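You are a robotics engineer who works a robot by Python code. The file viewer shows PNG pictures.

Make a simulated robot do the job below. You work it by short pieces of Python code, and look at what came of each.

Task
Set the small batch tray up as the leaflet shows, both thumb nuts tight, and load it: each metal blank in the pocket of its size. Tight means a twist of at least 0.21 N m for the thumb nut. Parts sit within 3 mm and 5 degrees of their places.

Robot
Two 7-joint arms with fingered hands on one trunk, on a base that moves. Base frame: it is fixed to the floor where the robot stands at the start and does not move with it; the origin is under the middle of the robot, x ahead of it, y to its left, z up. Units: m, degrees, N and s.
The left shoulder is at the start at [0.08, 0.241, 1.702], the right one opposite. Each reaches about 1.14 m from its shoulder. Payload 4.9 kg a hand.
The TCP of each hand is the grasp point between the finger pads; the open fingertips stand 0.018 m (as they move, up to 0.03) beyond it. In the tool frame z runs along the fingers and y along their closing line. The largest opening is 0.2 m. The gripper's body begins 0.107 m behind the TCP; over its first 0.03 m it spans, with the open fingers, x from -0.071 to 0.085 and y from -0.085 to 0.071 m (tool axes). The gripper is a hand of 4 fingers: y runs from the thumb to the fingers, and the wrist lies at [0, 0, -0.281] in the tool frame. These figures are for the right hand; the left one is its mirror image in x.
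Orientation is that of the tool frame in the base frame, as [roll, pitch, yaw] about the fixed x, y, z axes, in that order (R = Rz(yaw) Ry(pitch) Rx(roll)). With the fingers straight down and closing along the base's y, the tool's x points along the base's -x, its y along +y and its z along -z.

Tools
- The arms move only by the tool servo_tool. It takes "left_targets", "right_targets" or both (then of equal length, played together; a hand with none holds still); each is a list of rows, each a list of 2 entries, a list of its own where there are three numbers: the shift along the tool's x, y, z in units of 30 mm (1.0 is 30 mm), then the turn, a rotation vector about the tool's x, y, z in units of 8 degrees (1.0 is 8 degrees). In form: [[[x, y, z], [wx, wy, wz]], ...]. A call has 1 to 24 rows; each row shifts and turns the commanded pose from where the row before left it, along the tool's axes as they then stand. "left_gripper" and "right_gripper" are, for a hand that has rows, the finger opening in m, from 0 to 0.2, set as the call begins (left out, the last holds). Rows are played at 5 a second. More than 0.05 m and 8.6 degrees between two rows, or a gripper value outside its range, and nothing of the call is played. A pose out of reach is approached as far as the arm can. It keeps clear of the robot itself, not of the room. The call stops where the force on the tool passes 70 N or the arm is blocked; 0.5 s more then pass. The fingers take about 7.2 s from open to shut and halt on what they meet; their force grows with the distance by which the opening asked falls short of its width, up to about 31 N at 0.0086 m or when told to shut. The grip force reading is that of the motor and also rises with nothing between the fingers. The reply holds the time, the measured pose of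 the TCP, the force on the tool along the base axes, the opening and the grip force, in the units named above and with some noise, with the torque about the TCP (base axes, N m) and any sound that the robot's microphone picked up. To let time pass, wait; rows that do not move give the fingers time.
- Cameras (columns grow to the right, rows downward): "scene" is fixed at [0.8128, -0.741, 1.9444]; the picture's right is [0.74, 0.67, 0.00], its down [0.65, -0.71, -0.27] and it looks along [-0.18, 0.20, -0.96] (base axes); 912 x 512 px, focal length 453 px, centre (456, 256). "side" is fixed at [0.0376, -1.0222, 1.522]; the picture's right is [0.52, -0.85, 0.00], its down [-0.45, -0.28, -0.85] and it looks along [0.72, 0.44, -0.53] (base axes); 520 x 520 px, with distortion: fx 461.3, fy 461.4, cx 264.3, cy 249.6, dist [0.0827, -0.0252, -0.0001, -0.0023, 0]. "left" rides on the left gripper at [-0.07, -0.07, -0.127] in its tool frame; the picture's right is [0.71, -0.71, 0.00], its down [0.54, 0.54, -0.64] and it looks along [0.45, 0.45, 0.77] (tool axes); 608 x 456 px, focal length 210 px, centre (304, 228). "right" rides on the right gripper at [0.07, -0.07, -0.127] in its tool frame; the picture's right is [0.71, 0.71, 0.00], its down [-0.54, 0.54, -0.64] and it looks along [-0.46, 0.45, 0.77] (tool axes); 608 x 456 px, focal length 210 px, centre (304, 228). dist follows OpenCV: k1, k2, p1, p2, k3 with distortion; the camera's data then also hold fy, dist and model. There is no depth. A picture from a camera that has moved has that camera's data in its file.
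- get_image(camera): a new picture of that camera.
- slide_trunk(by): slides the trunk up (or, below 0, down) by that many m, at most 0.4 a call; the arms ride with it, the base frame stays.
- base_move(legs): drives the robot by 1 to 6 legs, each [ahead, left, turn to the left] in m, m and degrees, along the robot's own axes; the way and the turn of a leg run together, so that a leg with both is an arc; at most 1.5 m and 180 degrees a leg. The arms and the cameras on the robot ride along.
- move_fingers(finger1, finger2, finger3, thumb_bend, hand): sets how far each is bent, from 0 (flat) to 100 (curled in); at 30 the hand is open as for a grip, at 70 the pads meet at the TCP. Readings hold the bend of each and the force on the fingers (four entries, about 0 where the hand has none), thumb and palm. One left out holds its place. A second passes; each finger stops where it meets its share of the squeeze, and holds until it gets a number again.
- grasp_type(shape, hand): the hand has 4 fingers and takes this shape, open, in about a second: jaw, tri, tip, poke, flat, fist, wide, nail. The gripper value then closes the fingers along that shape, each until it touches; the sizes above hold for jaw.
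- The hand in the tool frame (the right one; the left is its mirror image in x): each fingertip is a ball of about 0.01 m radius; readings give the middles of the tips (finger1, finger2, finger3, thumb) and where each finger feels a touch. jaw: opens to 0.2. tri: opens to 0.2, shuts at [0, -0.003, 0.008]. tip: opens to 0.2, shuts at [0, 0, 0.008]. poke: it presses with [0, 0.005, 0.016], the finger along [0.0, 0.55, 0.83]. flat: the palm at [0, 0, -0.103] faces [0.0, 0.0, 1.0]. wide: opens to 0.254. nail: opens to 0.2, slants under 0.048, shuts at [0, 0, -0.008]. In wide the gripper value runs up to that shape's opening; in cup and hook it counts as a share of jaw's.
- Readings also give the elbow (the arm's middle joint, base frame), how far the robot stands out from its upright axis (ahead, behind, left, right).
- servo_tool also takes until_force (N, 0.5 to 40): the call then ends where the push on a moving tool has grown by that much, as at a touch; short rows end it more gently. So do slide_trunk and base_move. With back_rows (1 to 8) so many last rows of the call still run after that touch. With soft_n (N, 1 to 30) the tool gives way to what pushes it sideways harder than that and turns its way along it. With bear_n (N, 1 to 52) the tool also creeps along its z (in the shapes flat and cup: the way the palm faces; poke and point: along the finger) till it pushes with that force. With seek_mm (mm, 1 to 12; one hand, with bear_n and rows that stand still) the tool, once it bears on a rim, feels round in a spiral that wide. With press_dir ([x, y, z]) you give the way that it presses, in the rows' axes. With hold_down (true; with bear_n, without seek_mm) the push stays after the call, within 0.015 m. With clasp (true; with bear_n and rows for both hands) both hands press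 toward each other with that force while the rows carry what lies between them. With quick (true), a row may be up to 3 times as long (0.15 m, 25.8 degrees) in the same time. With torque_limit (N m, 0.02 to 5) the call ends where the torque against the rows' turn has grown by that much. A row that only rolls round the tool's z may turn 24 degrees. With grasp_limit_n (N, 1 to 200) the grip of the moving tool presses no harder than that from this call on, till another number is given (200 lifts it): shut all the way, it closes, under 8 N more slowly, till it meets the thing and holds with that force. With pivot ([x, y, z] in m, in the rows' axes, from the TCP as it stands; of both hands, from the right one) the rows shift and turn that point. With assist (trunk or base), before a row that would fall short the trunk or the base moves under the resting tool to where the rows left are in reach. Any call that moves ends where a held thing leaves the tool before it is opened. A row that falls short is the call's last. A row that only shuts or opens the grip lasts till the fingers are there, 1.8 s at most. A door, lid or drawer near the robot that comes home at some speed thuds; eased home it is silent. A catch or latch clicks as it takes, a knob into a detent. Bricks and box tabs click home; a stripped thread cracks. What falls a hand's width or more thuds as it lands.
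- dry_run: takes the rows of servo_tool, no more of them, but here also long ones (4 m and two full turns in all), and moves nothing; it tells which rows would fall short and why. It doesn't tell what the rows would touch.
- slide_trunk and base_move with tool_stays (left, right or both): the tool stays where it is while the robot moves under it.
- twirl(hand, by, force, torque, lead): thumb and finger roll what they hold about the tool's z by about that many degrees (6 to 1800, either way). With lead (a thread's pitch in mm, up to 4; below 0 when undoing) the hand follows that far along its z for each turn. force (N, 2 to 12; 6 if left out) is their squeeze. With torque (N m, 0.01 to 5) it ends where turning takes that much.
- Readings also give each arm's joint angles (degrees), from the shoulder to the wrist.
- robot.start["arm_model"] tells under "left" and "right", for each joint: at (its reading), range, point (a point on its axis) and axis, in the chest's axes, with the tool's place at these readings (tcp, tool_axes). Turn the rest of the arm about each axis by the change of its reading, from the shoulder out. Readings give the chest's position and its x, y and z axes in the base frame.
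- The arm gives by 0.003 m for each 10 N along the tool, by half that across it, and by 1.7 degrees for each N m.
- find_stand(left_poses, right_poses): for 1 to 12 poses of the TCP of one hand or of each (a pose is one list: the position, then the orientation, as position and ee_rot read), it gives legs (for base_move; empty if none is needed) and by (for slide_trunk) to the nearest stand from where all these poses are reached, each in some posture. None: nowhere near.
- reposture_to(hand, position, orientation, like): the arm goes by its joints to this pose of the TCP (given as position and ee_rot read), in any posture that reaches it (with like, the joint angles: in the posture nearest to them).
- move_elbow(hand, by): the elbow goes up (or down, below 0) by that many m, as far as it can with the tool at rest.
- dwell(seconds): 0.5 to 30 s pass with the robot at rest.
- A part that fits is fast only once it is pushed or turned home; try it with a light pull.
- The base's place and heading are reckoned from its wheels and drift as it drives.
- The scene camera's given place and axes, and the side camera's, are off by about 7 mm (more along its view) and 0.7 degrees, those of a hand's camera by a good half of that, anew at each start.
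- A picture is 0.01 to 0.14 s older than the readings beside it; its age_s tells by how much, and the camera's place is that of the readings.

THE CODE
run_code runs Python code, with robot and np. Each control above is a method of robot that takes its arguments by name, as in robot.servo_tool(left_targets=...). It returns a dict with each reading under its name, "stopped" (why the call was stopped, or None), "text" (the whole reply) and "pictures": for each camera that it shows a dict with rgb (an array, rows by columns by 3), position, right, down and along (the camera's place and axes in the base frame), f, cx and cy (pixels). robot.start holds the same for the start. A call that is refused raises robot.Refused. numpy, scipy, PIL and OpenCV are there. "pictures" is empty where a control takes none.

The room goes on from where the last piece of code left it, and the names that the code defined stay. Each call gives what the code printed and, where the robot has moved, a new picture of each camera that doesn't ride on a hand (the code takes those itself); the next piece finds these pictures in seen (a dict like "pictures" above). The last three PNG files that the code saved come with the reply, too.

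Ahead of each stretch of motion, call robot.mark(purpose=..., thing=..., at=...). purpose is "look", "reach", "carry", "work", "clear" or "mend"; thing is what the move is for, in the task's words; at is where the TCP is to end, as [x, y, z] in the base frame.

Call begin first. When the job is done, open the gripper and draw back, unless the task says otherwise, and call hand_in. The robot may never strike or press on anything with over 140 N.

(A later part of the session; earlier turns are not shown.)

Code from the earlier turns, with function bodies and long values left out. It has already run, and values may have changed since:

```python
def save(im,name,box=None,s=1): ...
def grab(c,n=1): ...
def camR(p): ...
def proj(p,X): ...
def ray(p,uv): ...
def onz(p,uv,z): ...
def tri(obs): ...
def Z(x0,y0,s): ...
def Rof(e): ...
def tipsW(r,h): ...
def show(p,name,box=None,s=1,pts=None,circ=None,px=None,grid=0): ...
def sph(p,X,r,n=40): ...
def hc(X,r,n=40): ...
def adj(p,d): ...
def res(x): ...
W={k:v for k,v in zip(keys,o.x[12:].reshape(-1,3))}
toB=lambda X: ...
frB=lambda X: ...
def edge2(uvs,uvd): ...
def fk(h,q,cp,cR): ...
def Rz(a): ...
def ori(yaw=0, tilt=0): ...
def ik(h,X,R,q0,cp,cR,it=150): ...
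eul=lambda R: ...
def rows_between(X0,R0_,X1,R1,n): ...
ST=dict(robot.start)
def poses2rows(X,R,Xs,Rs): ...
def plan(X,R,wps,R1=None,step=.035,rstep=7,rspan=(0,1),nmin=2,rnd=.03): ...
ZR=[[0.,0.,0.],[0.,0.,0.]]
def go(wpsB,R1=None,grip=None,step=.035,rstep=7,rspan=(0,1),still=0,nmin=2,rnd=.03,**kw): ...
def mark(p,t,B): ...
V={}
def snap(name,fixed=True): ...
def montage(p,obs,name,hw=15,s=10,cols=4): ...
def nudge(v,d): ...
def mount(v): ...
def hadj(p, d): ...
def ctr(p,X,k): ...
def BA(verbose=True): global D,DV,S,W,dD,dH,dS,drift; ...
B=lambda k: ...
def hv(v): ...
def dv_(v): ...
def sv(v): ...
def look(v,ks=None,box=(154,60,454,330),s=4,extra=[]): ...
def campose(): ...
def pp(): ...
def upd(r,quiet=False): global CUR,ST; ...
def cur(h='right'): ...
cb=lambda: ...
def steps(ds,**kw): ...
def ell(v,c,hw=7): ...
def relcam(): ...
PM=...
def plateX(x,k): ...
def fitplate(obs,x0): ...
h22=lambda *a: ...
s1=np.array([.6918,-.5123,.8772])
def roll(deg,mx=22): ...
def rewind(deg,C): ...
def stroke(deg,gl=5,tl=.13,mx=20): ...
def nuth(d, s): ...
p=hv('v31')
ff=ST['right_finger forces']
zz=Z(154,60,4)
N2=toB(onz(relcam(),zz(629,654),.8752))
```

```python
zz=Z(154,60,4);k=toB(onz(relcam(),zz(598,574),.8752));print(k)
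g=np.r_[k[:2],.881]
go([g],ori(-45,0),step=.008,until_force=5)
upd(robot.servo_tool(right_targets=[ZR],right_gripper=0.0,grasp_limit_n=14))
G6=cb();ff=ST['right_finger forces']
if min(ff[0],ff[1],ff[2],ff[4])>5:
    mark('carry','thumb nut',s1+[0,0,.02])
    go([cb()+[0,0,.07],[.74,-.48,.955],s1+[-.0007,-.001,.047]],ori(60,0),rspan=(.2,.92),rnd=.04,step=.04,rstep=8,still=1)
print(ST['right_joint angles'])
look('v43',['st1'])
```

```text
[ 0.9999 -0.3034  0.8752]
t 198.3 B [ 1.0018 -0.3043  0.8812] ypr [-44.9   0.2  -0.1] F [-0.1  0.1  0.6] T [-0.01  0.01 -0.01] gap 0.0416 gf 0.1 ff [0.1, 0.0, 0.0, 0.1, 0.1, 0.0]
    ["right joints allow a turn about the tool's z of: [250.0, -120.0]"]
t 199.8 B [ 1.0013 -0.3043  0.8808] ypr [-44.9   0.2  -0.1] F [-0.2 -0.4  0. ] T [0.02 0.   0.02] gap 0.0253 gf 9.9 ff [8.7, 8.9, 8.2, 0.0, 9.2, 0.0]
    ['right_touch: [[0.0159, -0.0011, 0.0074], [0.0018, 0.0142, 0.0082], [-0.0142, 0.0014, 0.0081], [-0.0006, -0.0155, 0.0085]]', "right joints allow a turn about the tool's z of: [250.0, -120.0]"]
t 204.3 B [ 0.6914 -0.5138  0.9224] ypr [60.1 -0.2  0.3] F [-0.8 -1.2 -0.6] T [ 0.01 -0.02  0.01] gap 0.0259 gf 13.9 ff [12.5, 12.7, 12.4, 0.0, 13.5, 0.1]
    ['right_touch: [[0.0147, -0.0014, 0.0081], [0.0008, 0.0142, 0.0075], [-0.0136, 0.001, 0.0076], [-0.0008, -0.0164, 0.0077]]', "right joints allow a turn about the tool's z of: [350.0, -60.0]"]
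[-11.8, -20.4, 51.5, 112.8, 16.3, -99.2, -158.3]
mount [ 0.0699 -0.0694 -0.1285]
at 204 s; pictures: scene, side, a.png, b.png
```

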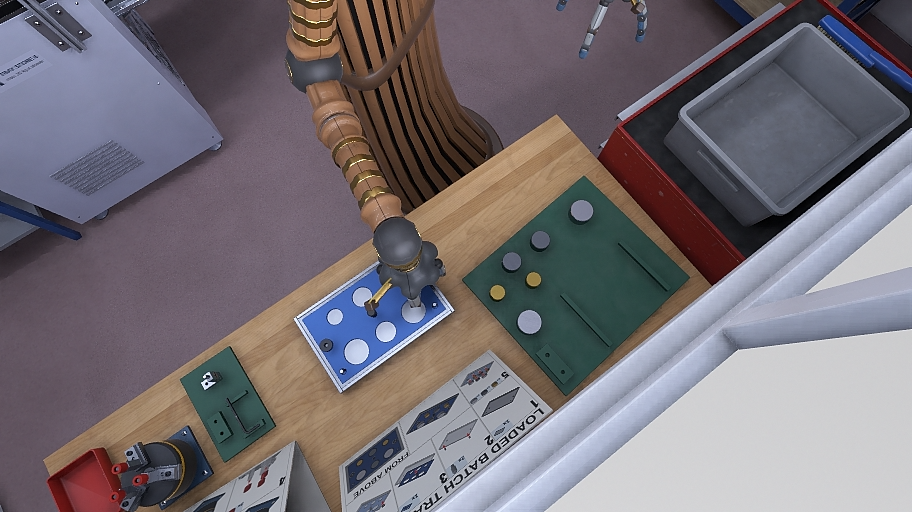

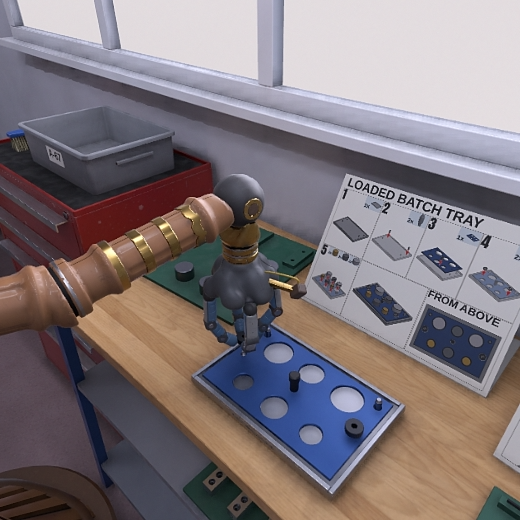

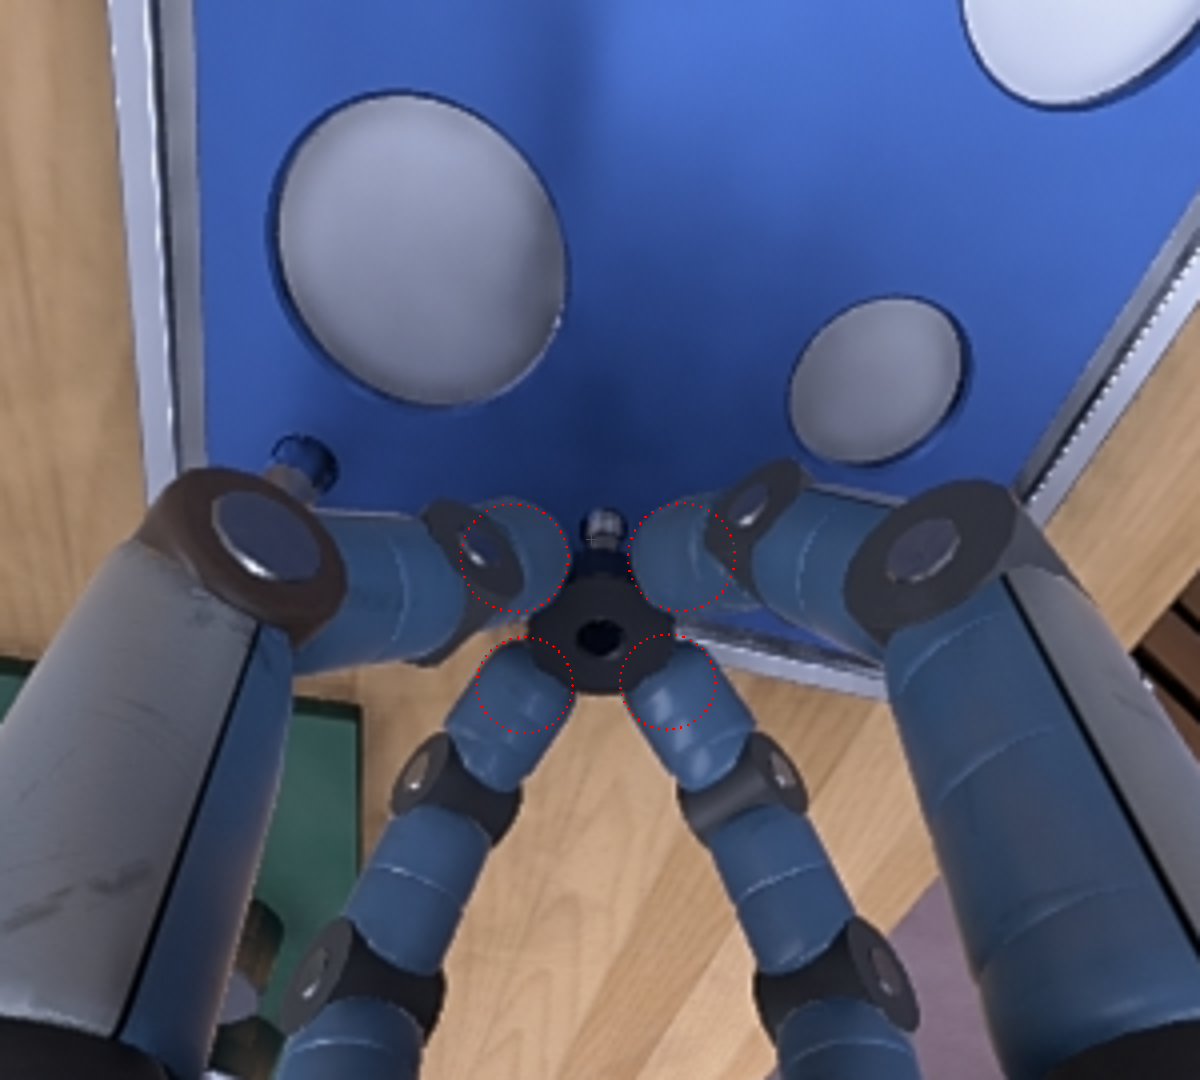

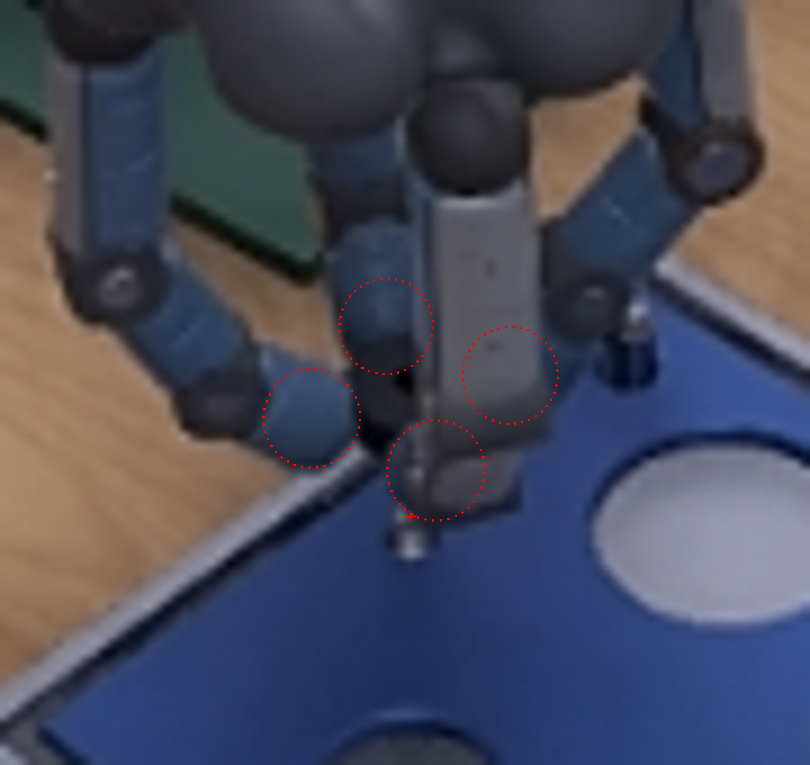

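```python
zz=Z(154,60,4);p=relcam();zn=cb()[2]-.0062
nu=toB(onz(p,zz(601,637),zn));su=toB(onz(p,zz(604,543),.8772));sh=toB(onz(p,zz(604,529),.8692));print(nu,su,sh,su-nu)
e=(su+sh)/2-nu
T1=cb()+[e[0],e[1],0];print(T1)
go([np.r_[T1[:2],.906]],ori(60,0),step=.01,still=1)
e=T1-cb()
steps([[e[0],e[1],-.001]]+[[0,0,-.001]]*13,until_force=3)
look('v44',['st1'])
```

```text
[ 0.6907 -0.5137  0.9162] [ 0.6897 -0.5121  0.8772] [ 0.6894 -0.5113  0.8692] [-0.0011  0.0016 -0.039 ]
[ 0.6902 -0.5118  0.9224]
t 205.3 B [ 0.6894 -0.5114  0.9059] ypr [60.   0.1  0.1] F [0.8 0.4 0.2] T [ 0.03 -0.   -0.05] gap 0.0259 gf 13.7 ff [12.4, 12.7, 12.3, 0.1, 13.5, 0.0]
    ['right_touch: [[0.0155, -0.0005, 0.0076], [0.0012, 0.0147, 0.0078], [-0.0142, 0.0011, 0.0084], [-0.0011, -0.0164, 0.0084]]', "right joints allow a turn about the tool's z of: [350.0, -60.0]"]
t 208.0 B [ 0.6906 -0.5124  0.897 ] ypr [60.   0.1  0.2] F [-0.7 -2.2 -0.7] T [-0.02 -0.02  0.  ] gap 0.0256 gf 13.7 ff [13.9, 11.9, 12.0, 0.1, 13.3, 0.0]
    ['right_touch: [[0.0146, -0.0003, 0.0077], [0.0007, 0.014, 0.0078], [-0.0142, 0.001, 0.0069], [-0.0013, -0.0161, 0.0072]]', "right joints allow a turn about the tool's z of: [350.0, -60.0]", "stopped in row 11 (right hand): the force on the tool changed by as much as was asked; the commanded pose now lies on the row's line, as far along as the tool got"]
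mount [ 0.07   -0.0697 -0.1263]
at 208 s; pictures: scene, side, a.png, b.png
```

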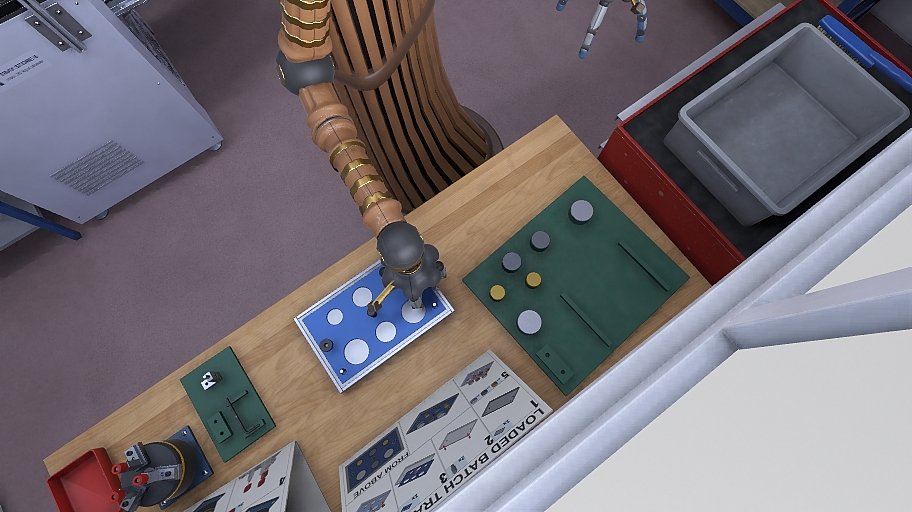

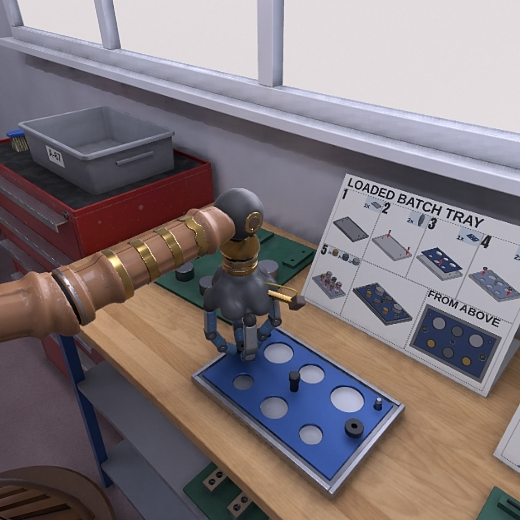

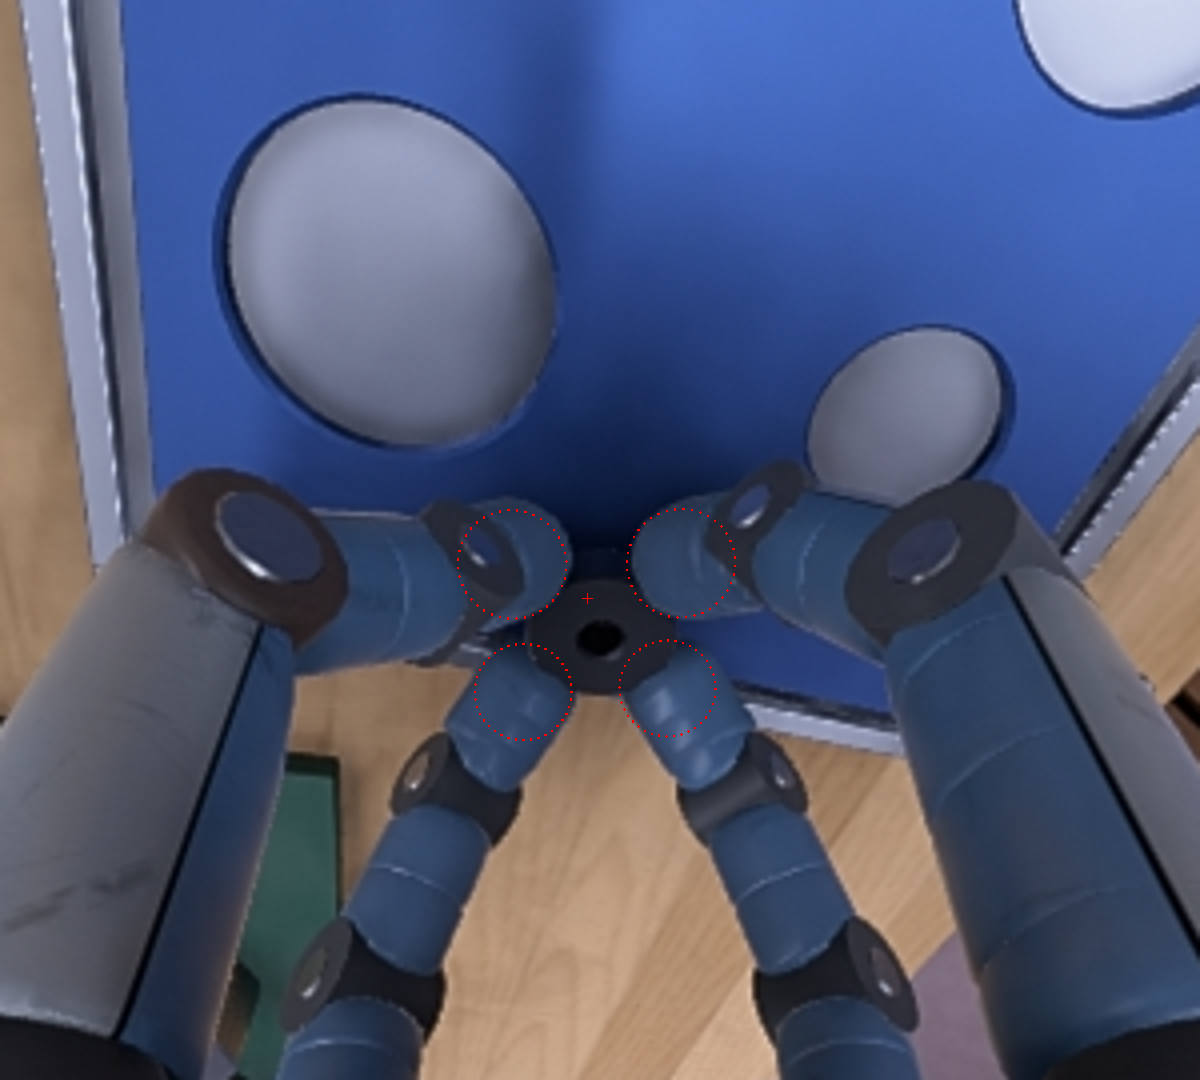

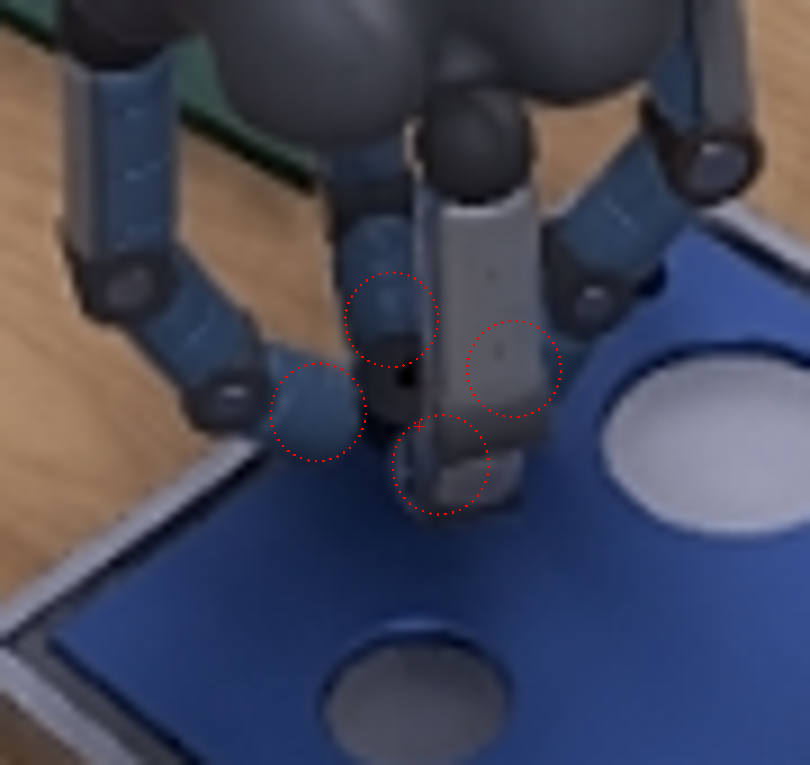

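```python
mark('work','thumb nut',np.r_[T1[:2],.893])
X,R=cur()
rows=[[list(map(float,R.T@frB([-.0001,-.0006,0])/.03)),[0,0,1.]]]+roll(322,20)
upd(robot.servo_tool(right_targets=rows,bear_n=3,torque_limit=.18,grasp_limit_n=9))
z0=cb()[2]
steps([[0,0,.0013],[0,0,.0013]]+[[0,0,0]]*2)
print(ST['right_joint angles'],cb()[2]-z0)
look('v45',['st1'])
```

```text
t 213.3 B [ 0.6901 -0.512   0.8956] ypr [89.8  0.2 -0.3] F [-0.7 -2.2  2. ] T [-0.04  0.    0.  ] gap 0.026 gf 8.1 ff [8.8, 8.5, 7.6, 0.0, 8.5, 0.0]
    ['right_touch: [[0.0146, -0.0012, 0.0077], [0.0008, 0.0142, 0.0079], [-0.0138, 0.0011, 0.007], [-0.0008, -0.0156, 0.0082]]', "right joints allow a turn about the tool's z of: [20.0, -360.0]"]
t 214.2 B [ 0.6892 -0.5123  0.8967] ypr [90.   0.3 -0.3] F [-0.6 -3.2 -2.5] T [ 0.01 -0.04  0.05] gap 0.0261 gf 8.4 ff [7.9, 8.0, 7.0, 0.1, 8.3, 0.0]
    ['right_touch: [[0.0143, -0.0006, 0.0072], [0.0009, 0.0144, 0.0073], [-0.014, 0.001, 0.0068], [-0.0003, -0.0158, 0.0079]]', "right joints allow a turn about the tool's z of: [20.0, -360.0]"]
[42.7, -11.1, 10.3, 109.7, 1.7, -98.7, 154.2] 0.0010964328641358545
mount [ 0.0697 -0.0675 -0.1278]
at 214 s; pictures: scene, side, a.png, b.png
```

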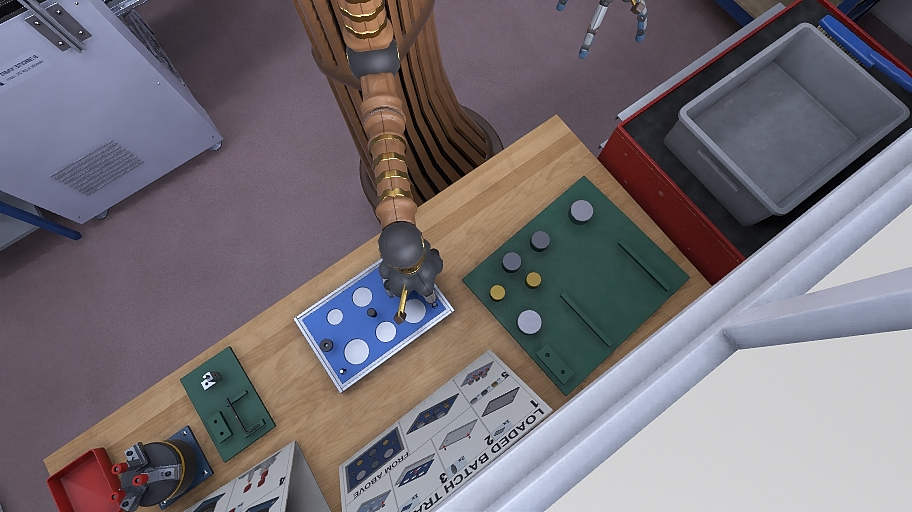

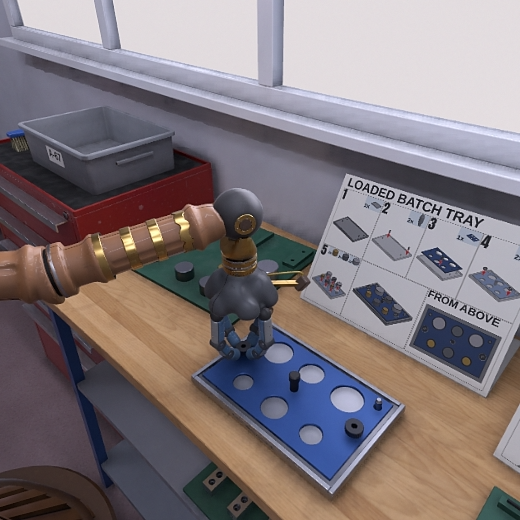

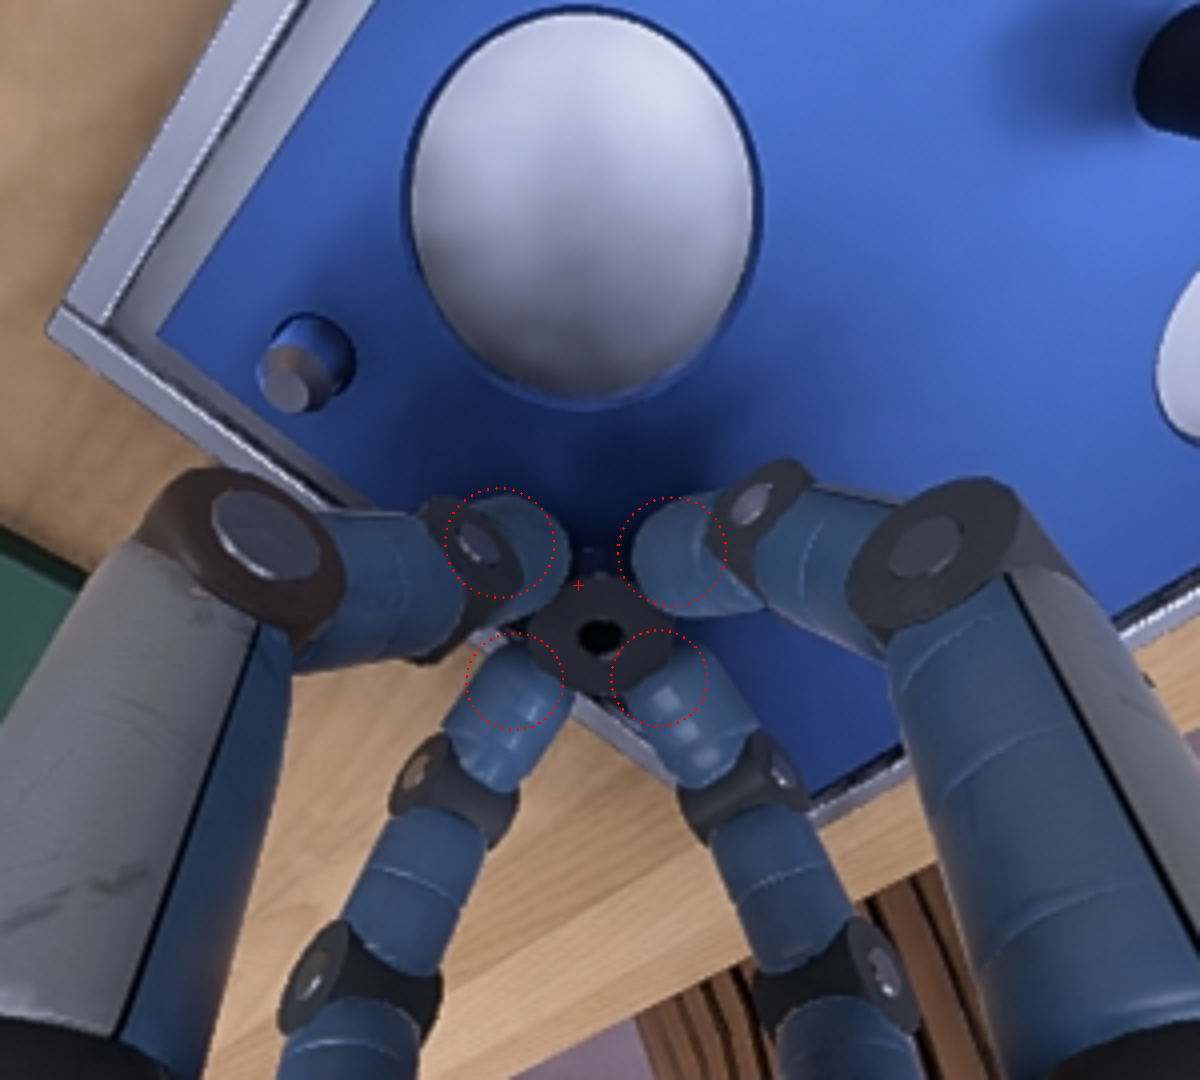

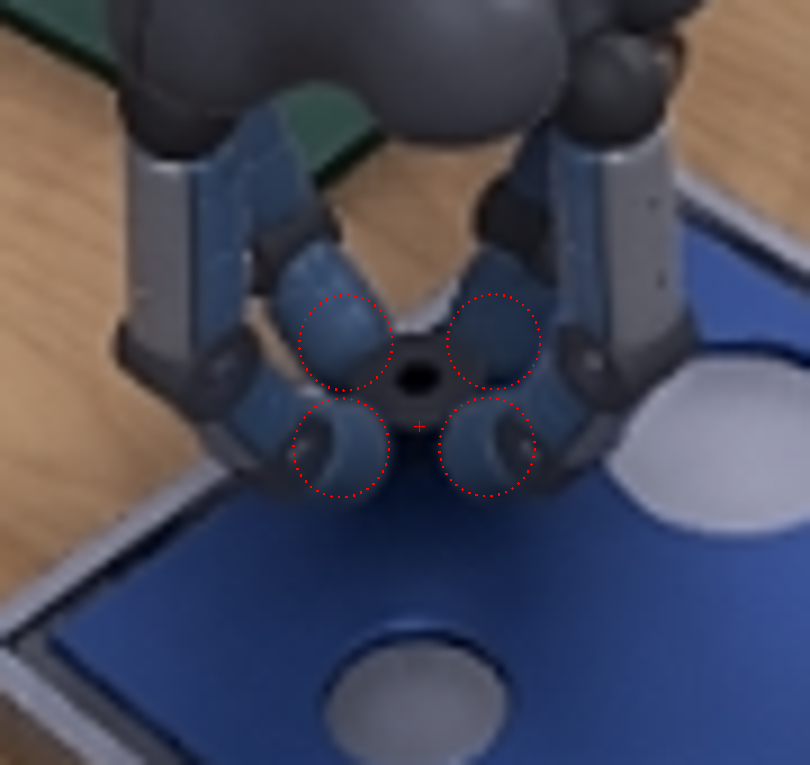

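```python
print(nuth(dv_('v45'),s1))
for i,z in enumerate([.8963,.8955,.8948,.894]):
    r=rewind(330,np.r_[.6900,-.5128,z])
    if r['stopped']: break
    r=stroke(330,mx=20 if i<3 else 16)
    snap('w%d'%i);print(nuth(dv_('w%d'%i),s1))
    if r['stopped'] or 'heard' in r['text']: break
look('v46',['st1'])
```

```text
[243.4261 347.8539]
t 219.2 B [ 0.6911 -0.5126  0.8961] ypr [60.  -0.3  0.5] F [ 0.3  0.6 -0.2] T [ 0.04 -0.03  0.03] gap 0.0345 gf 0.0 ff [0.0, 0.1, 0.1, 0.1, 0.0, 0.1]
    ["right joints allow a turn about the tool's z of: [350.0, -60.0]"]
t 220.5 B [ 0.6911 -0.5128  0.8963] ypr [59.8 -0.2  0.4] F [ 0.1 -0.7 -0.9] T [-0.    0.02 -0.02] gap 0.0246 gf 3.9 ff [3.6, 4.0, 2.3, 0.1, 4.0, 0.0]
    ['right_touch: [[0.0156, -0.0013, 0.009], [0.0005, 0.0146, 0.0092], [-0.0141, 0.0003, 0.008], [-0.0009, -0.0147, 0.0085]]', "right joints allow a turn about the tool's z of: [350.0, -60.0]"]
t 225.8 B [ 0.6902 -0.5123  0.8942] ypr [89.8 -0.3  0.2] F [-1.  -2.8  1.5] T [-0.07  0.05  0.03] gap 0.0252 gf 4.3 ff [5.2, 5.9, 3.8, 0.1, 5.3, 0.1]
    ['right_touch: [[0.0154, -0.0013, 0.0081], [-0.0003, 0.0151, 0.0073], [-0.0121, -0.0003, 0.0068], [0.0003, -0.0146, 0.0082]]', "right joints allow a turn about the tool's z of: [20.0, -360.0]"]
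[243.5014 348.0404]
t 231.0 B [ 0.6914 -0.5125  0.8956] ypr [60.1  0.4  0.2] F [-0.5 -0.1  0. ] T [0.03 0.01 0.01] gap 0.0356 gf 0.0 ff [0.0, 0.0, 0.1, 0.0, 0.0, 0.1]
    ["right joints allow a turn about the tool's z of: [350.0, -60.0]"]
t 232.1 B [ 0.6907 -0.5124  0.895 ] ypr [59.9  0.3  0.2] F [-1.6  0.3  0.1] T [-0.01  0.01  0.  ] gap 0.0254 gf 3.9 ff [4.3, 4.3, 2.5, 0.0, 3.1, 0.0]
    ['right_touch: [[0.0146, -0.0008, 0.0085], [0.0002, 0.0149, 0.0089], [-0.0148, -0.0001, 0.0085], [-0.0001, -0.0151, 0.0082]]', "right joints allow a turn about the tool's z of: [350.0, -60.0]"]
t 237.3 B [ 0.6904 -0.5132  0.8938] ypr [89.6  0.1 -0.3] F [-1.4  0.   1.1] T [-0.04  0.01  0.04] gap 0.025 gf 3.6 ff [5.5, 5.3, 4.5, 0.0, 5.3, 0.0]
    ['right_touch: [[0.0151, 0.0007, 0.0082], [0.0007, 0.0153, 0.0091], [-0.0137, 0.0, 0.0082], [0.0001, -0.014, 0.008]]', "right joints allow a turn about the tool's z of: [20.0, -360.0]"]
[243.6661 347.9963]
t 242.5 B [ 0.6903 -0.5123  0.8941] ypr [60.   0.4  0.2] F [-0.7 -0.5  0.8] T [0.04 0.03 0.01] gap 0.037 gf 0.1 ff [0.0, 0.0, 0.0, 0.0, 0.0, 0.0]
    ["right joints allow a turn about the tool's z of: [350.0, -60.0]"]
t 243.8 B [ 0.6901 -0.5126  0.8943] ypr [59.6  0.2  0.3] F [-0.3  0.3 -0.6] T [-0.02  0.01 -0.01] gap 0.0271 gf 3.0 ff [3.9, 2.9, 3.8, 0.0, 2.0, 0.0]
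    ['right_touch: [[0.0152, -0.0008, 0.0078], [0.0, 0.0141, 0.0079], [-0.0145, 0.0002, 0.0087], [0.0003, -0.0145, 0.0075]]', "right joints allow a turn about the tool's z of: [350.0, -60.0]"]
t 248.9 B [ 0.6901 -0.5119  0.8924] ypr [89.5  0.   0.3] F [-2.8 -2.   2.5] T [-0.01  0.05  0.04] gap 0.0276 gf 5.1 ff [5.0, 4.2, 4.4, 0.0, 3.5, 0.1]
    ['right_touch: [[0.0148, -0.0001, 0.0084], [0.0, 0.0151, 0.0076], [-0.0134, 0.0001, 0.0079], [-0.0001, -0.0143, 0.0066]]', "right joints allow a turn about the tool's z of: [20.0, -360.0]"]
[243.5295 347.6063]
t 253.8 B [ 0.6906 -0.5135  0.8919] ypr [59.8  0.1 -0.3] F [-0.2 -0.   0. ] T [-0.03  0.01 -0.02] gap 0.0369 gf 0.0 ff [0.1, 0.0, 0.0, 0.1, 0.0, 0.1]
    ["right joints allow a turn about the tool's z of: [350.0, -60.0]"]
t 255.0 B [ 0.6917 -0.513   0.8923] ypr [59.5  0.  -0.2] F [-0.5  1.5  0.4] T [ 0.03  0.01 -0.02] gap 0.0252 gf 4.9 ff [4.1, 4.8, 5.6, 0.0, 3.6, 0.0]
    ['right_touch: [[0.015, 0.0, 0.0079], [-0.0007, 0.0144, 0.0081], [-0.0148, -0.0012, 0.009], [0.0012, -0.0133, 0.0077]]', "right joints allow a turn about the tool's z of: [350.0, -60.0]"]
t 259.9 B [ 0.6904 -0.5136  0.8921] ypr [154.6   0.2   0.1] F [ 0.2 -0.8  0.9] T [0.04 0.03 0.07] gap 0.0274 gf 5.4 ff [4.1, 4.1, 7.0, 0.0, 4.7, 0.1]
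    ['right_touch: [[0.0153, 0.0011, 0.0073], [-0.0017, 0.0143, 0.0089], [-0.015, -0.0009, 0.0087], [-0.0004, -0.0148, 0.006]]', "right joints allow a turn about the tool's z of: [80.0, -330.0]", 'stopped in row 18 (right hand): the torque grew by the amount asked; the commanded pose is now the measured one']
[243.0634 348.1948]
mount [ 0.0694 -0.0719 -0.1266]
at 260 s; pictures: scene, side, a.png, b.png
```

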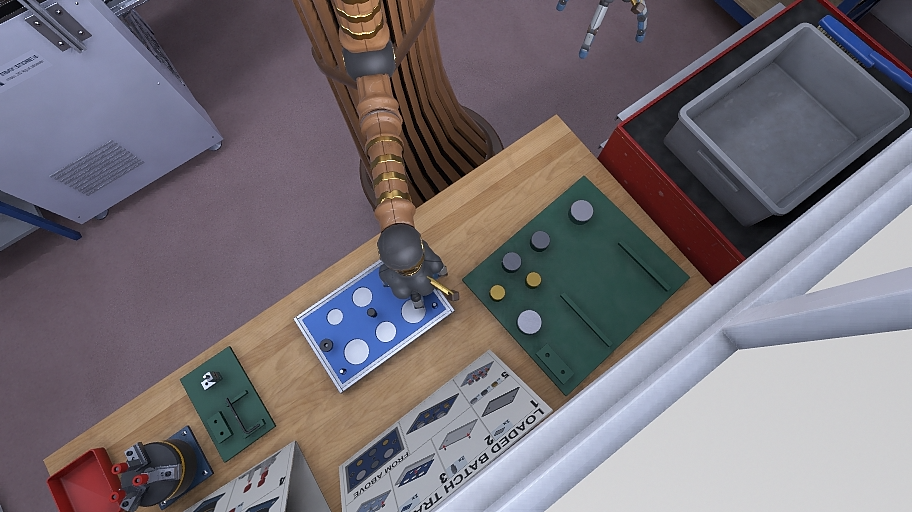

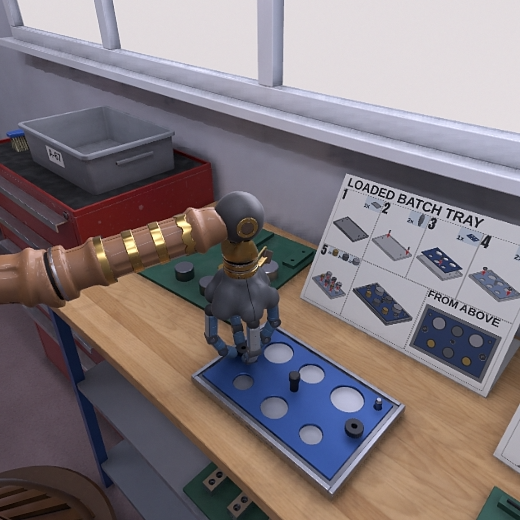

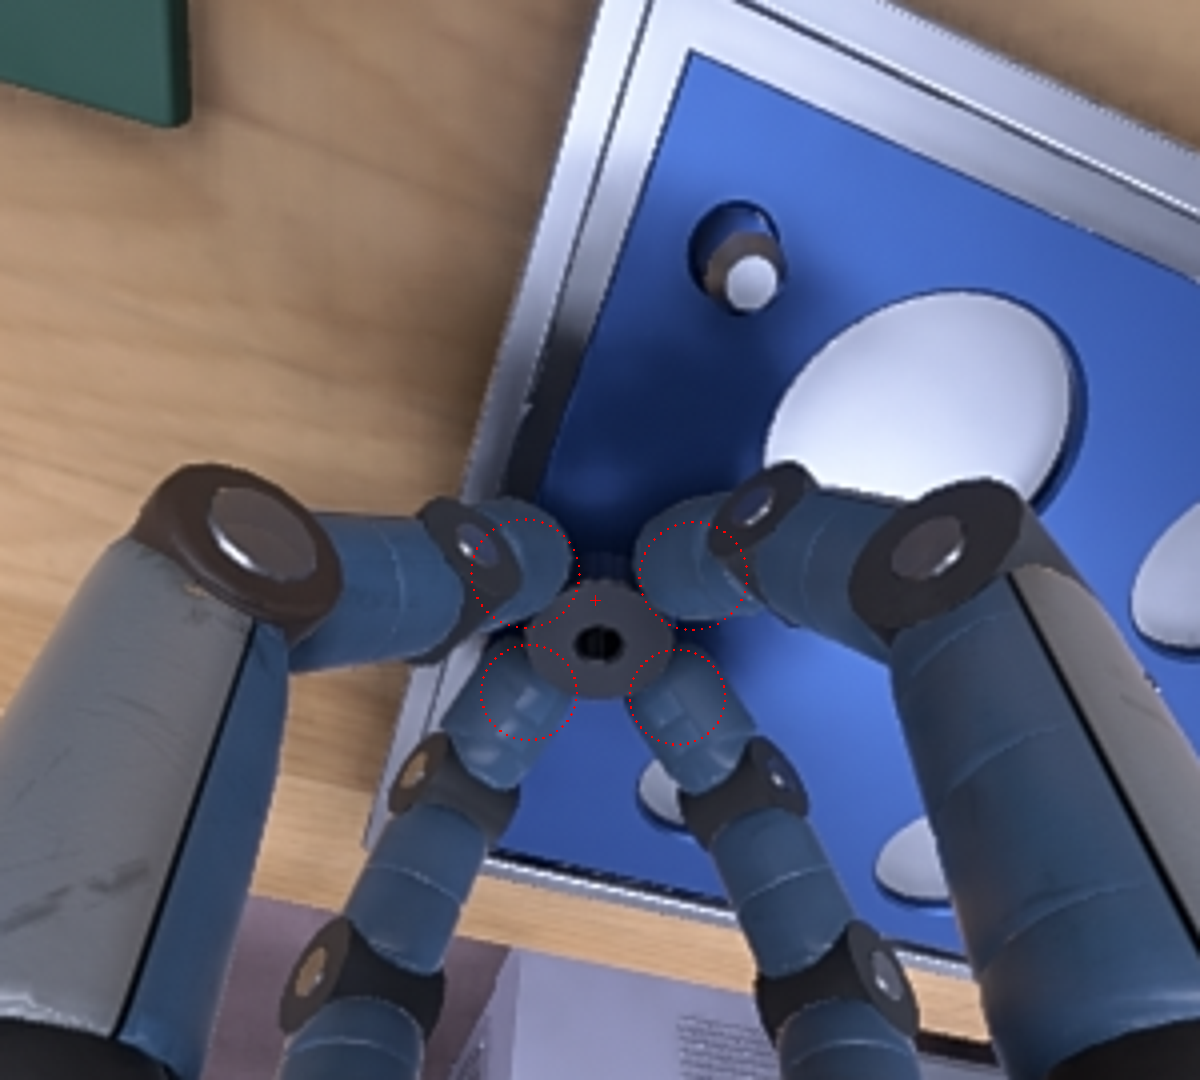

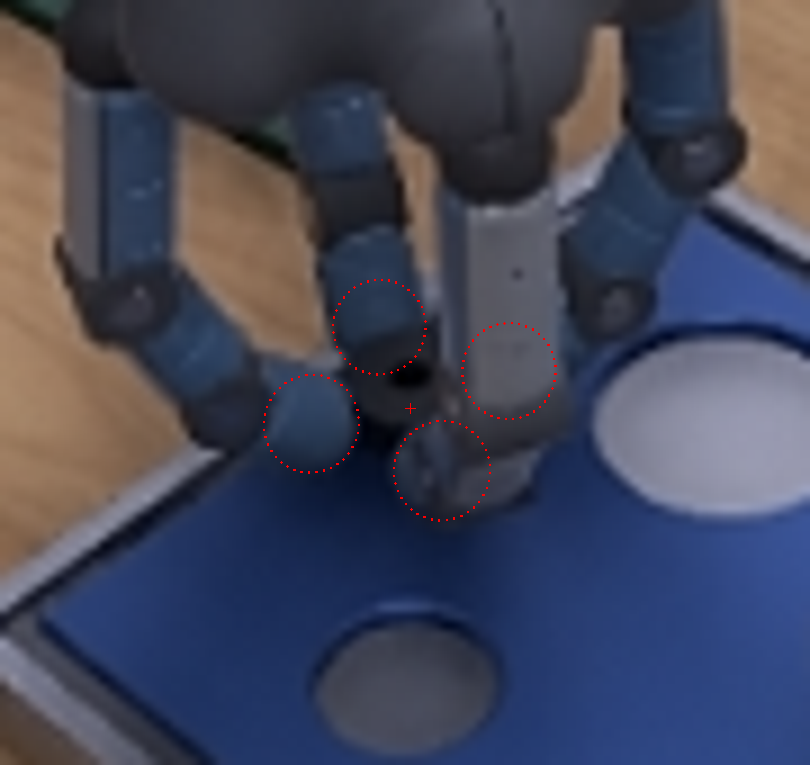

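```python
ta=ST['right_ft_torque'][2]
upd(robot.servo_tool(right_targets=[[[0,0,-.0004/.03],[0,0,0]],ZR,ZR,ZR],right_gripper=0.,grasp_limit_n=20))
t0=(ST['right_ft_torque'][2]+ta)/2
upd(robot.servo_tool(right_targets=[[[0,0,0],[0,0,3/8]]]*19,torque_limit=float(np.clip(.32-t0,.05,.3))))
upd(robot.dwell(seconds=0.5))
```

```text
t 260.7 B [ 0.69   -0.5137  0.8918] ypr [154.6   0.2   0.1] F [ 1.9 -0.2 -0.8] T [-0.01  0.01  0.1 ] gap 0.0267 gf 20.0 ff [17.2, 16.9, 20.1, 0.1, 17.2, 0.0]
    ['right_touch: [[0.015, 0.0017, 0.0065], [-0.0021, 0.0133, 0.0078], [-0.0146, -0.0002, 0.009], [0.0001, -0.0153, 0.0073]]', "right joints allow a turn about the tool's z of: [80.0, -330.0]"]
t 265.0 B [ 0.6892 -0.5133  0.8913] ypr [118.9   0.   -0.1] F [ 0.7  0.5 -0.3] T [0.   0.   0.24] gap 0.0265 gf 19.6 ff [17.9, 16.5, 20.6, 0.0, 19.0, 0.0]
    ['right_touch: [[0.0143, 0.001, 0.0075], [-0.0003, 0.014, 0.008], [-0.0138, -0.0016, 0.0078], [0.001, -0.0156, 0.0066]]', "right joints allow a turn about the tool's z of: [50.0, -360.0]", 'stopped in row 14 (right hand): the torque grew by the amount asked; the commanded pose is now the measured one']
t 265.6 B [ 0.6892 -0.5133  0.8913] ypr [118.9   0.   -0.1] F [2.6 0.3 0.3] T [-0.01 -0.01  0.25] gap 0.0265 gf 20.3 ff [18.1, 16.5, 20.6, 0.1, 19.0, 0.0]
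    ['right_touch: [[0.0147, 0.0012, 0.0069], [-0.0013, 0.0137, 0.0086], [-0.0143, -0.0005, 0.0082], [0.0003, -0.0155, 0.0063]]']
at 266 s; pictures: scene, side
```

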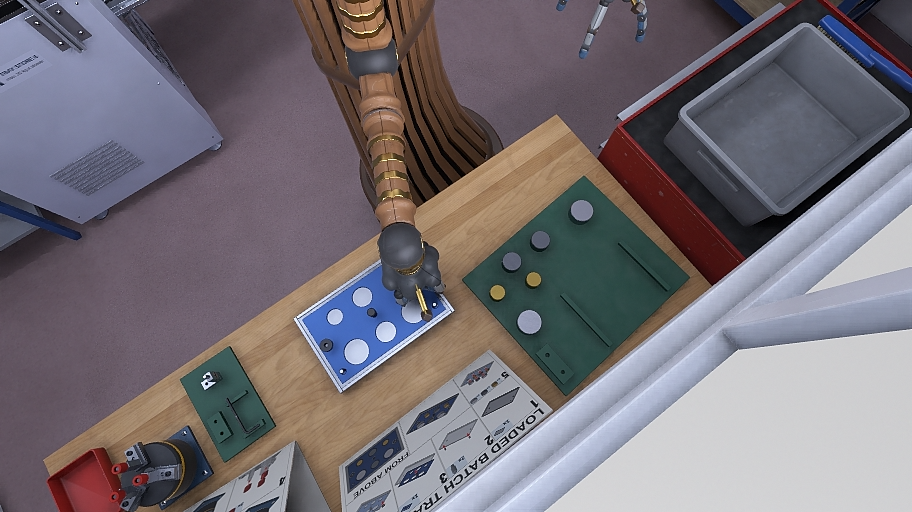

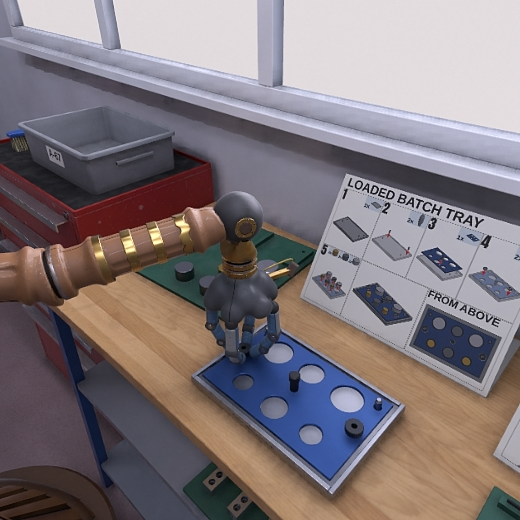

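```python
upd(robot.servo_tool(right_targets=[[[0,0,0],[0,0,2.5/8]]]*6,torque_limit=.11))
upd(robot.dwell(seconds=0.5))
```

```text
t 266.6 B [ 0.6894 -0.5138  0.8908] ypr [115.8   0.2  -0. ] F [ 2.6 -0.1  0.2] T [0.02 0.02 0.26] gap 0.0268 gf 19.9 ff [18.6, 16.9, 21.0, 0.1, 19.7, 0.0]
    ['right_touch: [[0.0153, 0.001, 0.0071], [-0.0006, 0.0131, 0.008], [-0.0136, -0.0015, 0.0078], [0.0, -0.0151, 0.0072]]', "right joints allow a turn about the tool's z of: [40.0, -360.0]", 'stopped in row 3 (right hand): the torque grew by the amount asked; the commanded pose is now the measured one']
t 267.1 B [ 0.6894 -0.5138  0.8908] ypr [115.7   0.3  -0.1] F [ 1.6 -0.2 -0.7] T [ 0.01 -0.01  0.26] gap 0.0268 gf 20.0 ff [18.7, 16.9, 20.9, 0.0, 19.6, 0.0]
    ['right_touch: [[0.0149, 0.0006, 0.0069], [-0.0013, 0.0138, 0.0072], [-0.0143, -0.0011, 0.0078], [0.0015, -0.0152, 0.0068]]']
at 267 s; pictures: scene, side
```

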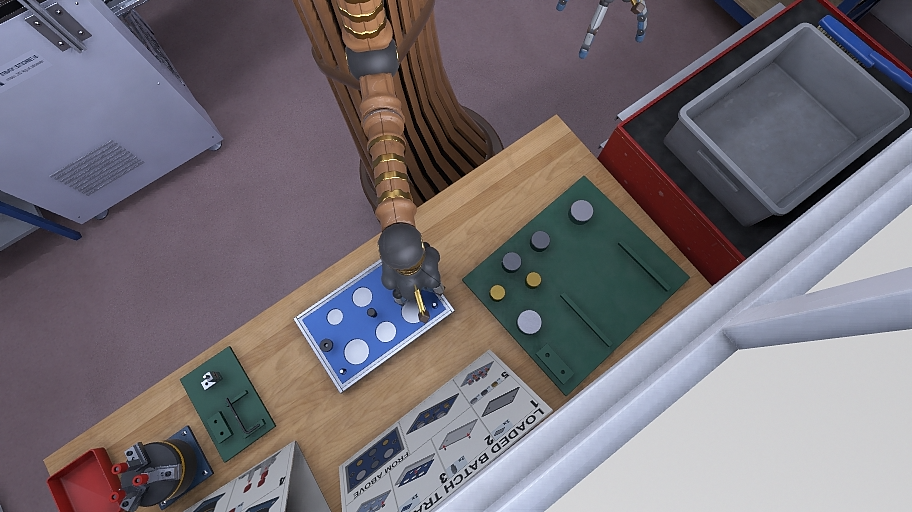

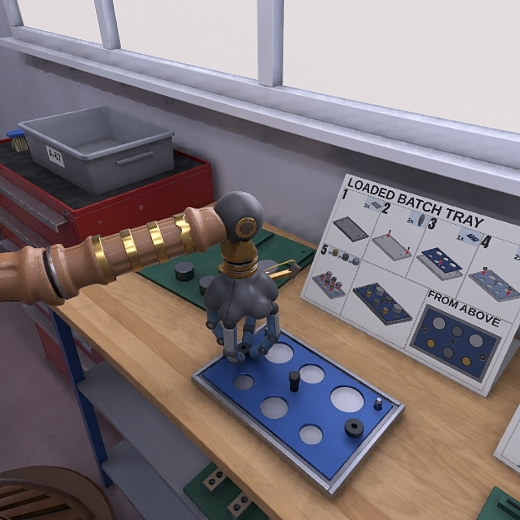

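```python
upd(robot.servo_tool(right_targets=[[[0,0,0],[0,0,1/8]]]*2+[ZR]*3,torque_limit=.2))
```

```text
t 268.5 B [ 0.6897 -0.5135  0.8909] ypr [114.2   0.4  -0.1] F [2.6 0.7 2.3] T [0.04 0.02 0.41] gap 0.0269 gf 20.0 ff [19.5, 17.4, 22.3, 0.0, 20.2, 0.1]
    ['right_touch: [[0.0147, 0.0007, 0.0073], [-0.0009, 0.0136, 0.0079], [-0.0144, -0.0017, 0.0092], [0.001, -0.015, 0.0068]]', "right joints allow a turn about the tool's z of: [40.0, -360.0]"]
at 269 s; pictures: scene, side
```

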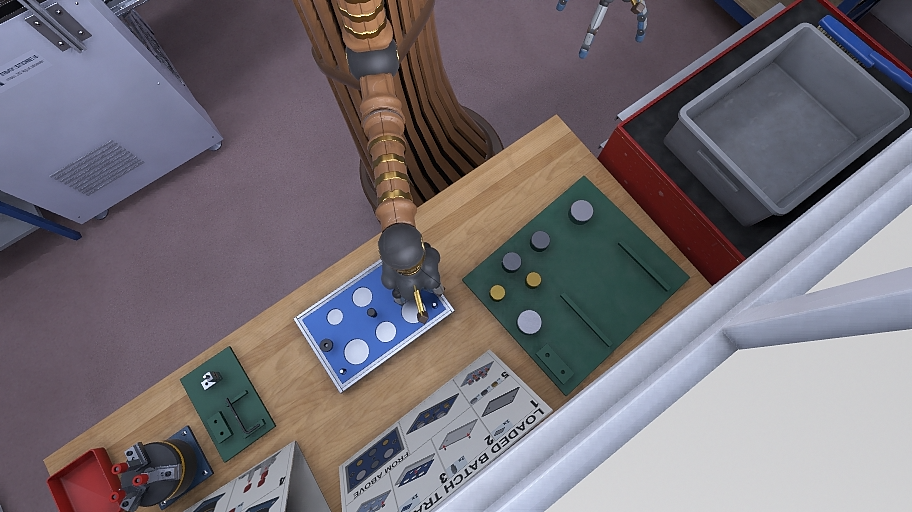

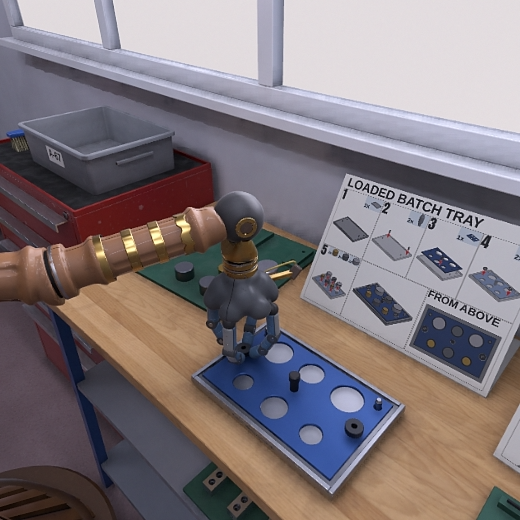

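```python
CT=np.array([.691,-.6392])
PK={k:CT+PM[k] for k in ['pS1','pS2','pM1','pM2','pL1','pL2']}
RB_={'S':.018,'M':.022,'L':.027}
def rc(v):
    p=relcam();p['rgb']=V[v]['r']['rgb'];return p
def lookpick(v,b):
    snap(v,False);p=rc(v)
    show(p,'a.png',(174,90,434,300),4,pts=[W[b]],circ=[hc(W[b],RB_[b[0]],60)])
mark('clear','thumb nut',cb()+[0,0,.06])
upd(robot.servo_tool(right_targets=[ZR],right_gripper=0.036))
mark('reach','large metal blank',B('L2'))
go([cb()+[0,0,.065],B('L2')+[-.03,-.02,.07],B('L2')+[0,0,.038]],ori(-168,0),grip=.07,rspan=(.12,.9),rnd=.04,step=.04,grasp_limit_n=200)
lookpick('b1','L2')
```

```text
t 269.8 B [ 0.6892 -0.5147  0.8915] ypr [113.6   0.4  -0.1] F [-0.9 -0.2 -0.8] T [-0.01 -0.01 -0.01] gap 0.0378 gf 0.0 ff [0.1, 0.1, 0.0, 0.0, 0.0, 0.0]
    ["right joints allow a turn about the tool's z of: [40.0, -360.0]"]
t 273.5 B [ 0.9251 -0.3547  0.928 ] ypr [-168.1   -0.3   -0.1] F [ 0.2  0.  -1.6] T [-0.   -0.03  0.  ] gap 0.0708 gf 0.1 ff [0.0, 0.1, 0.0, 0.0, 0.1, 0.1]
    ["right joints allow a turn about the tool's z of: [100.0, -260.0]"]
at 274 s; pictures: scene, side, a.png
```

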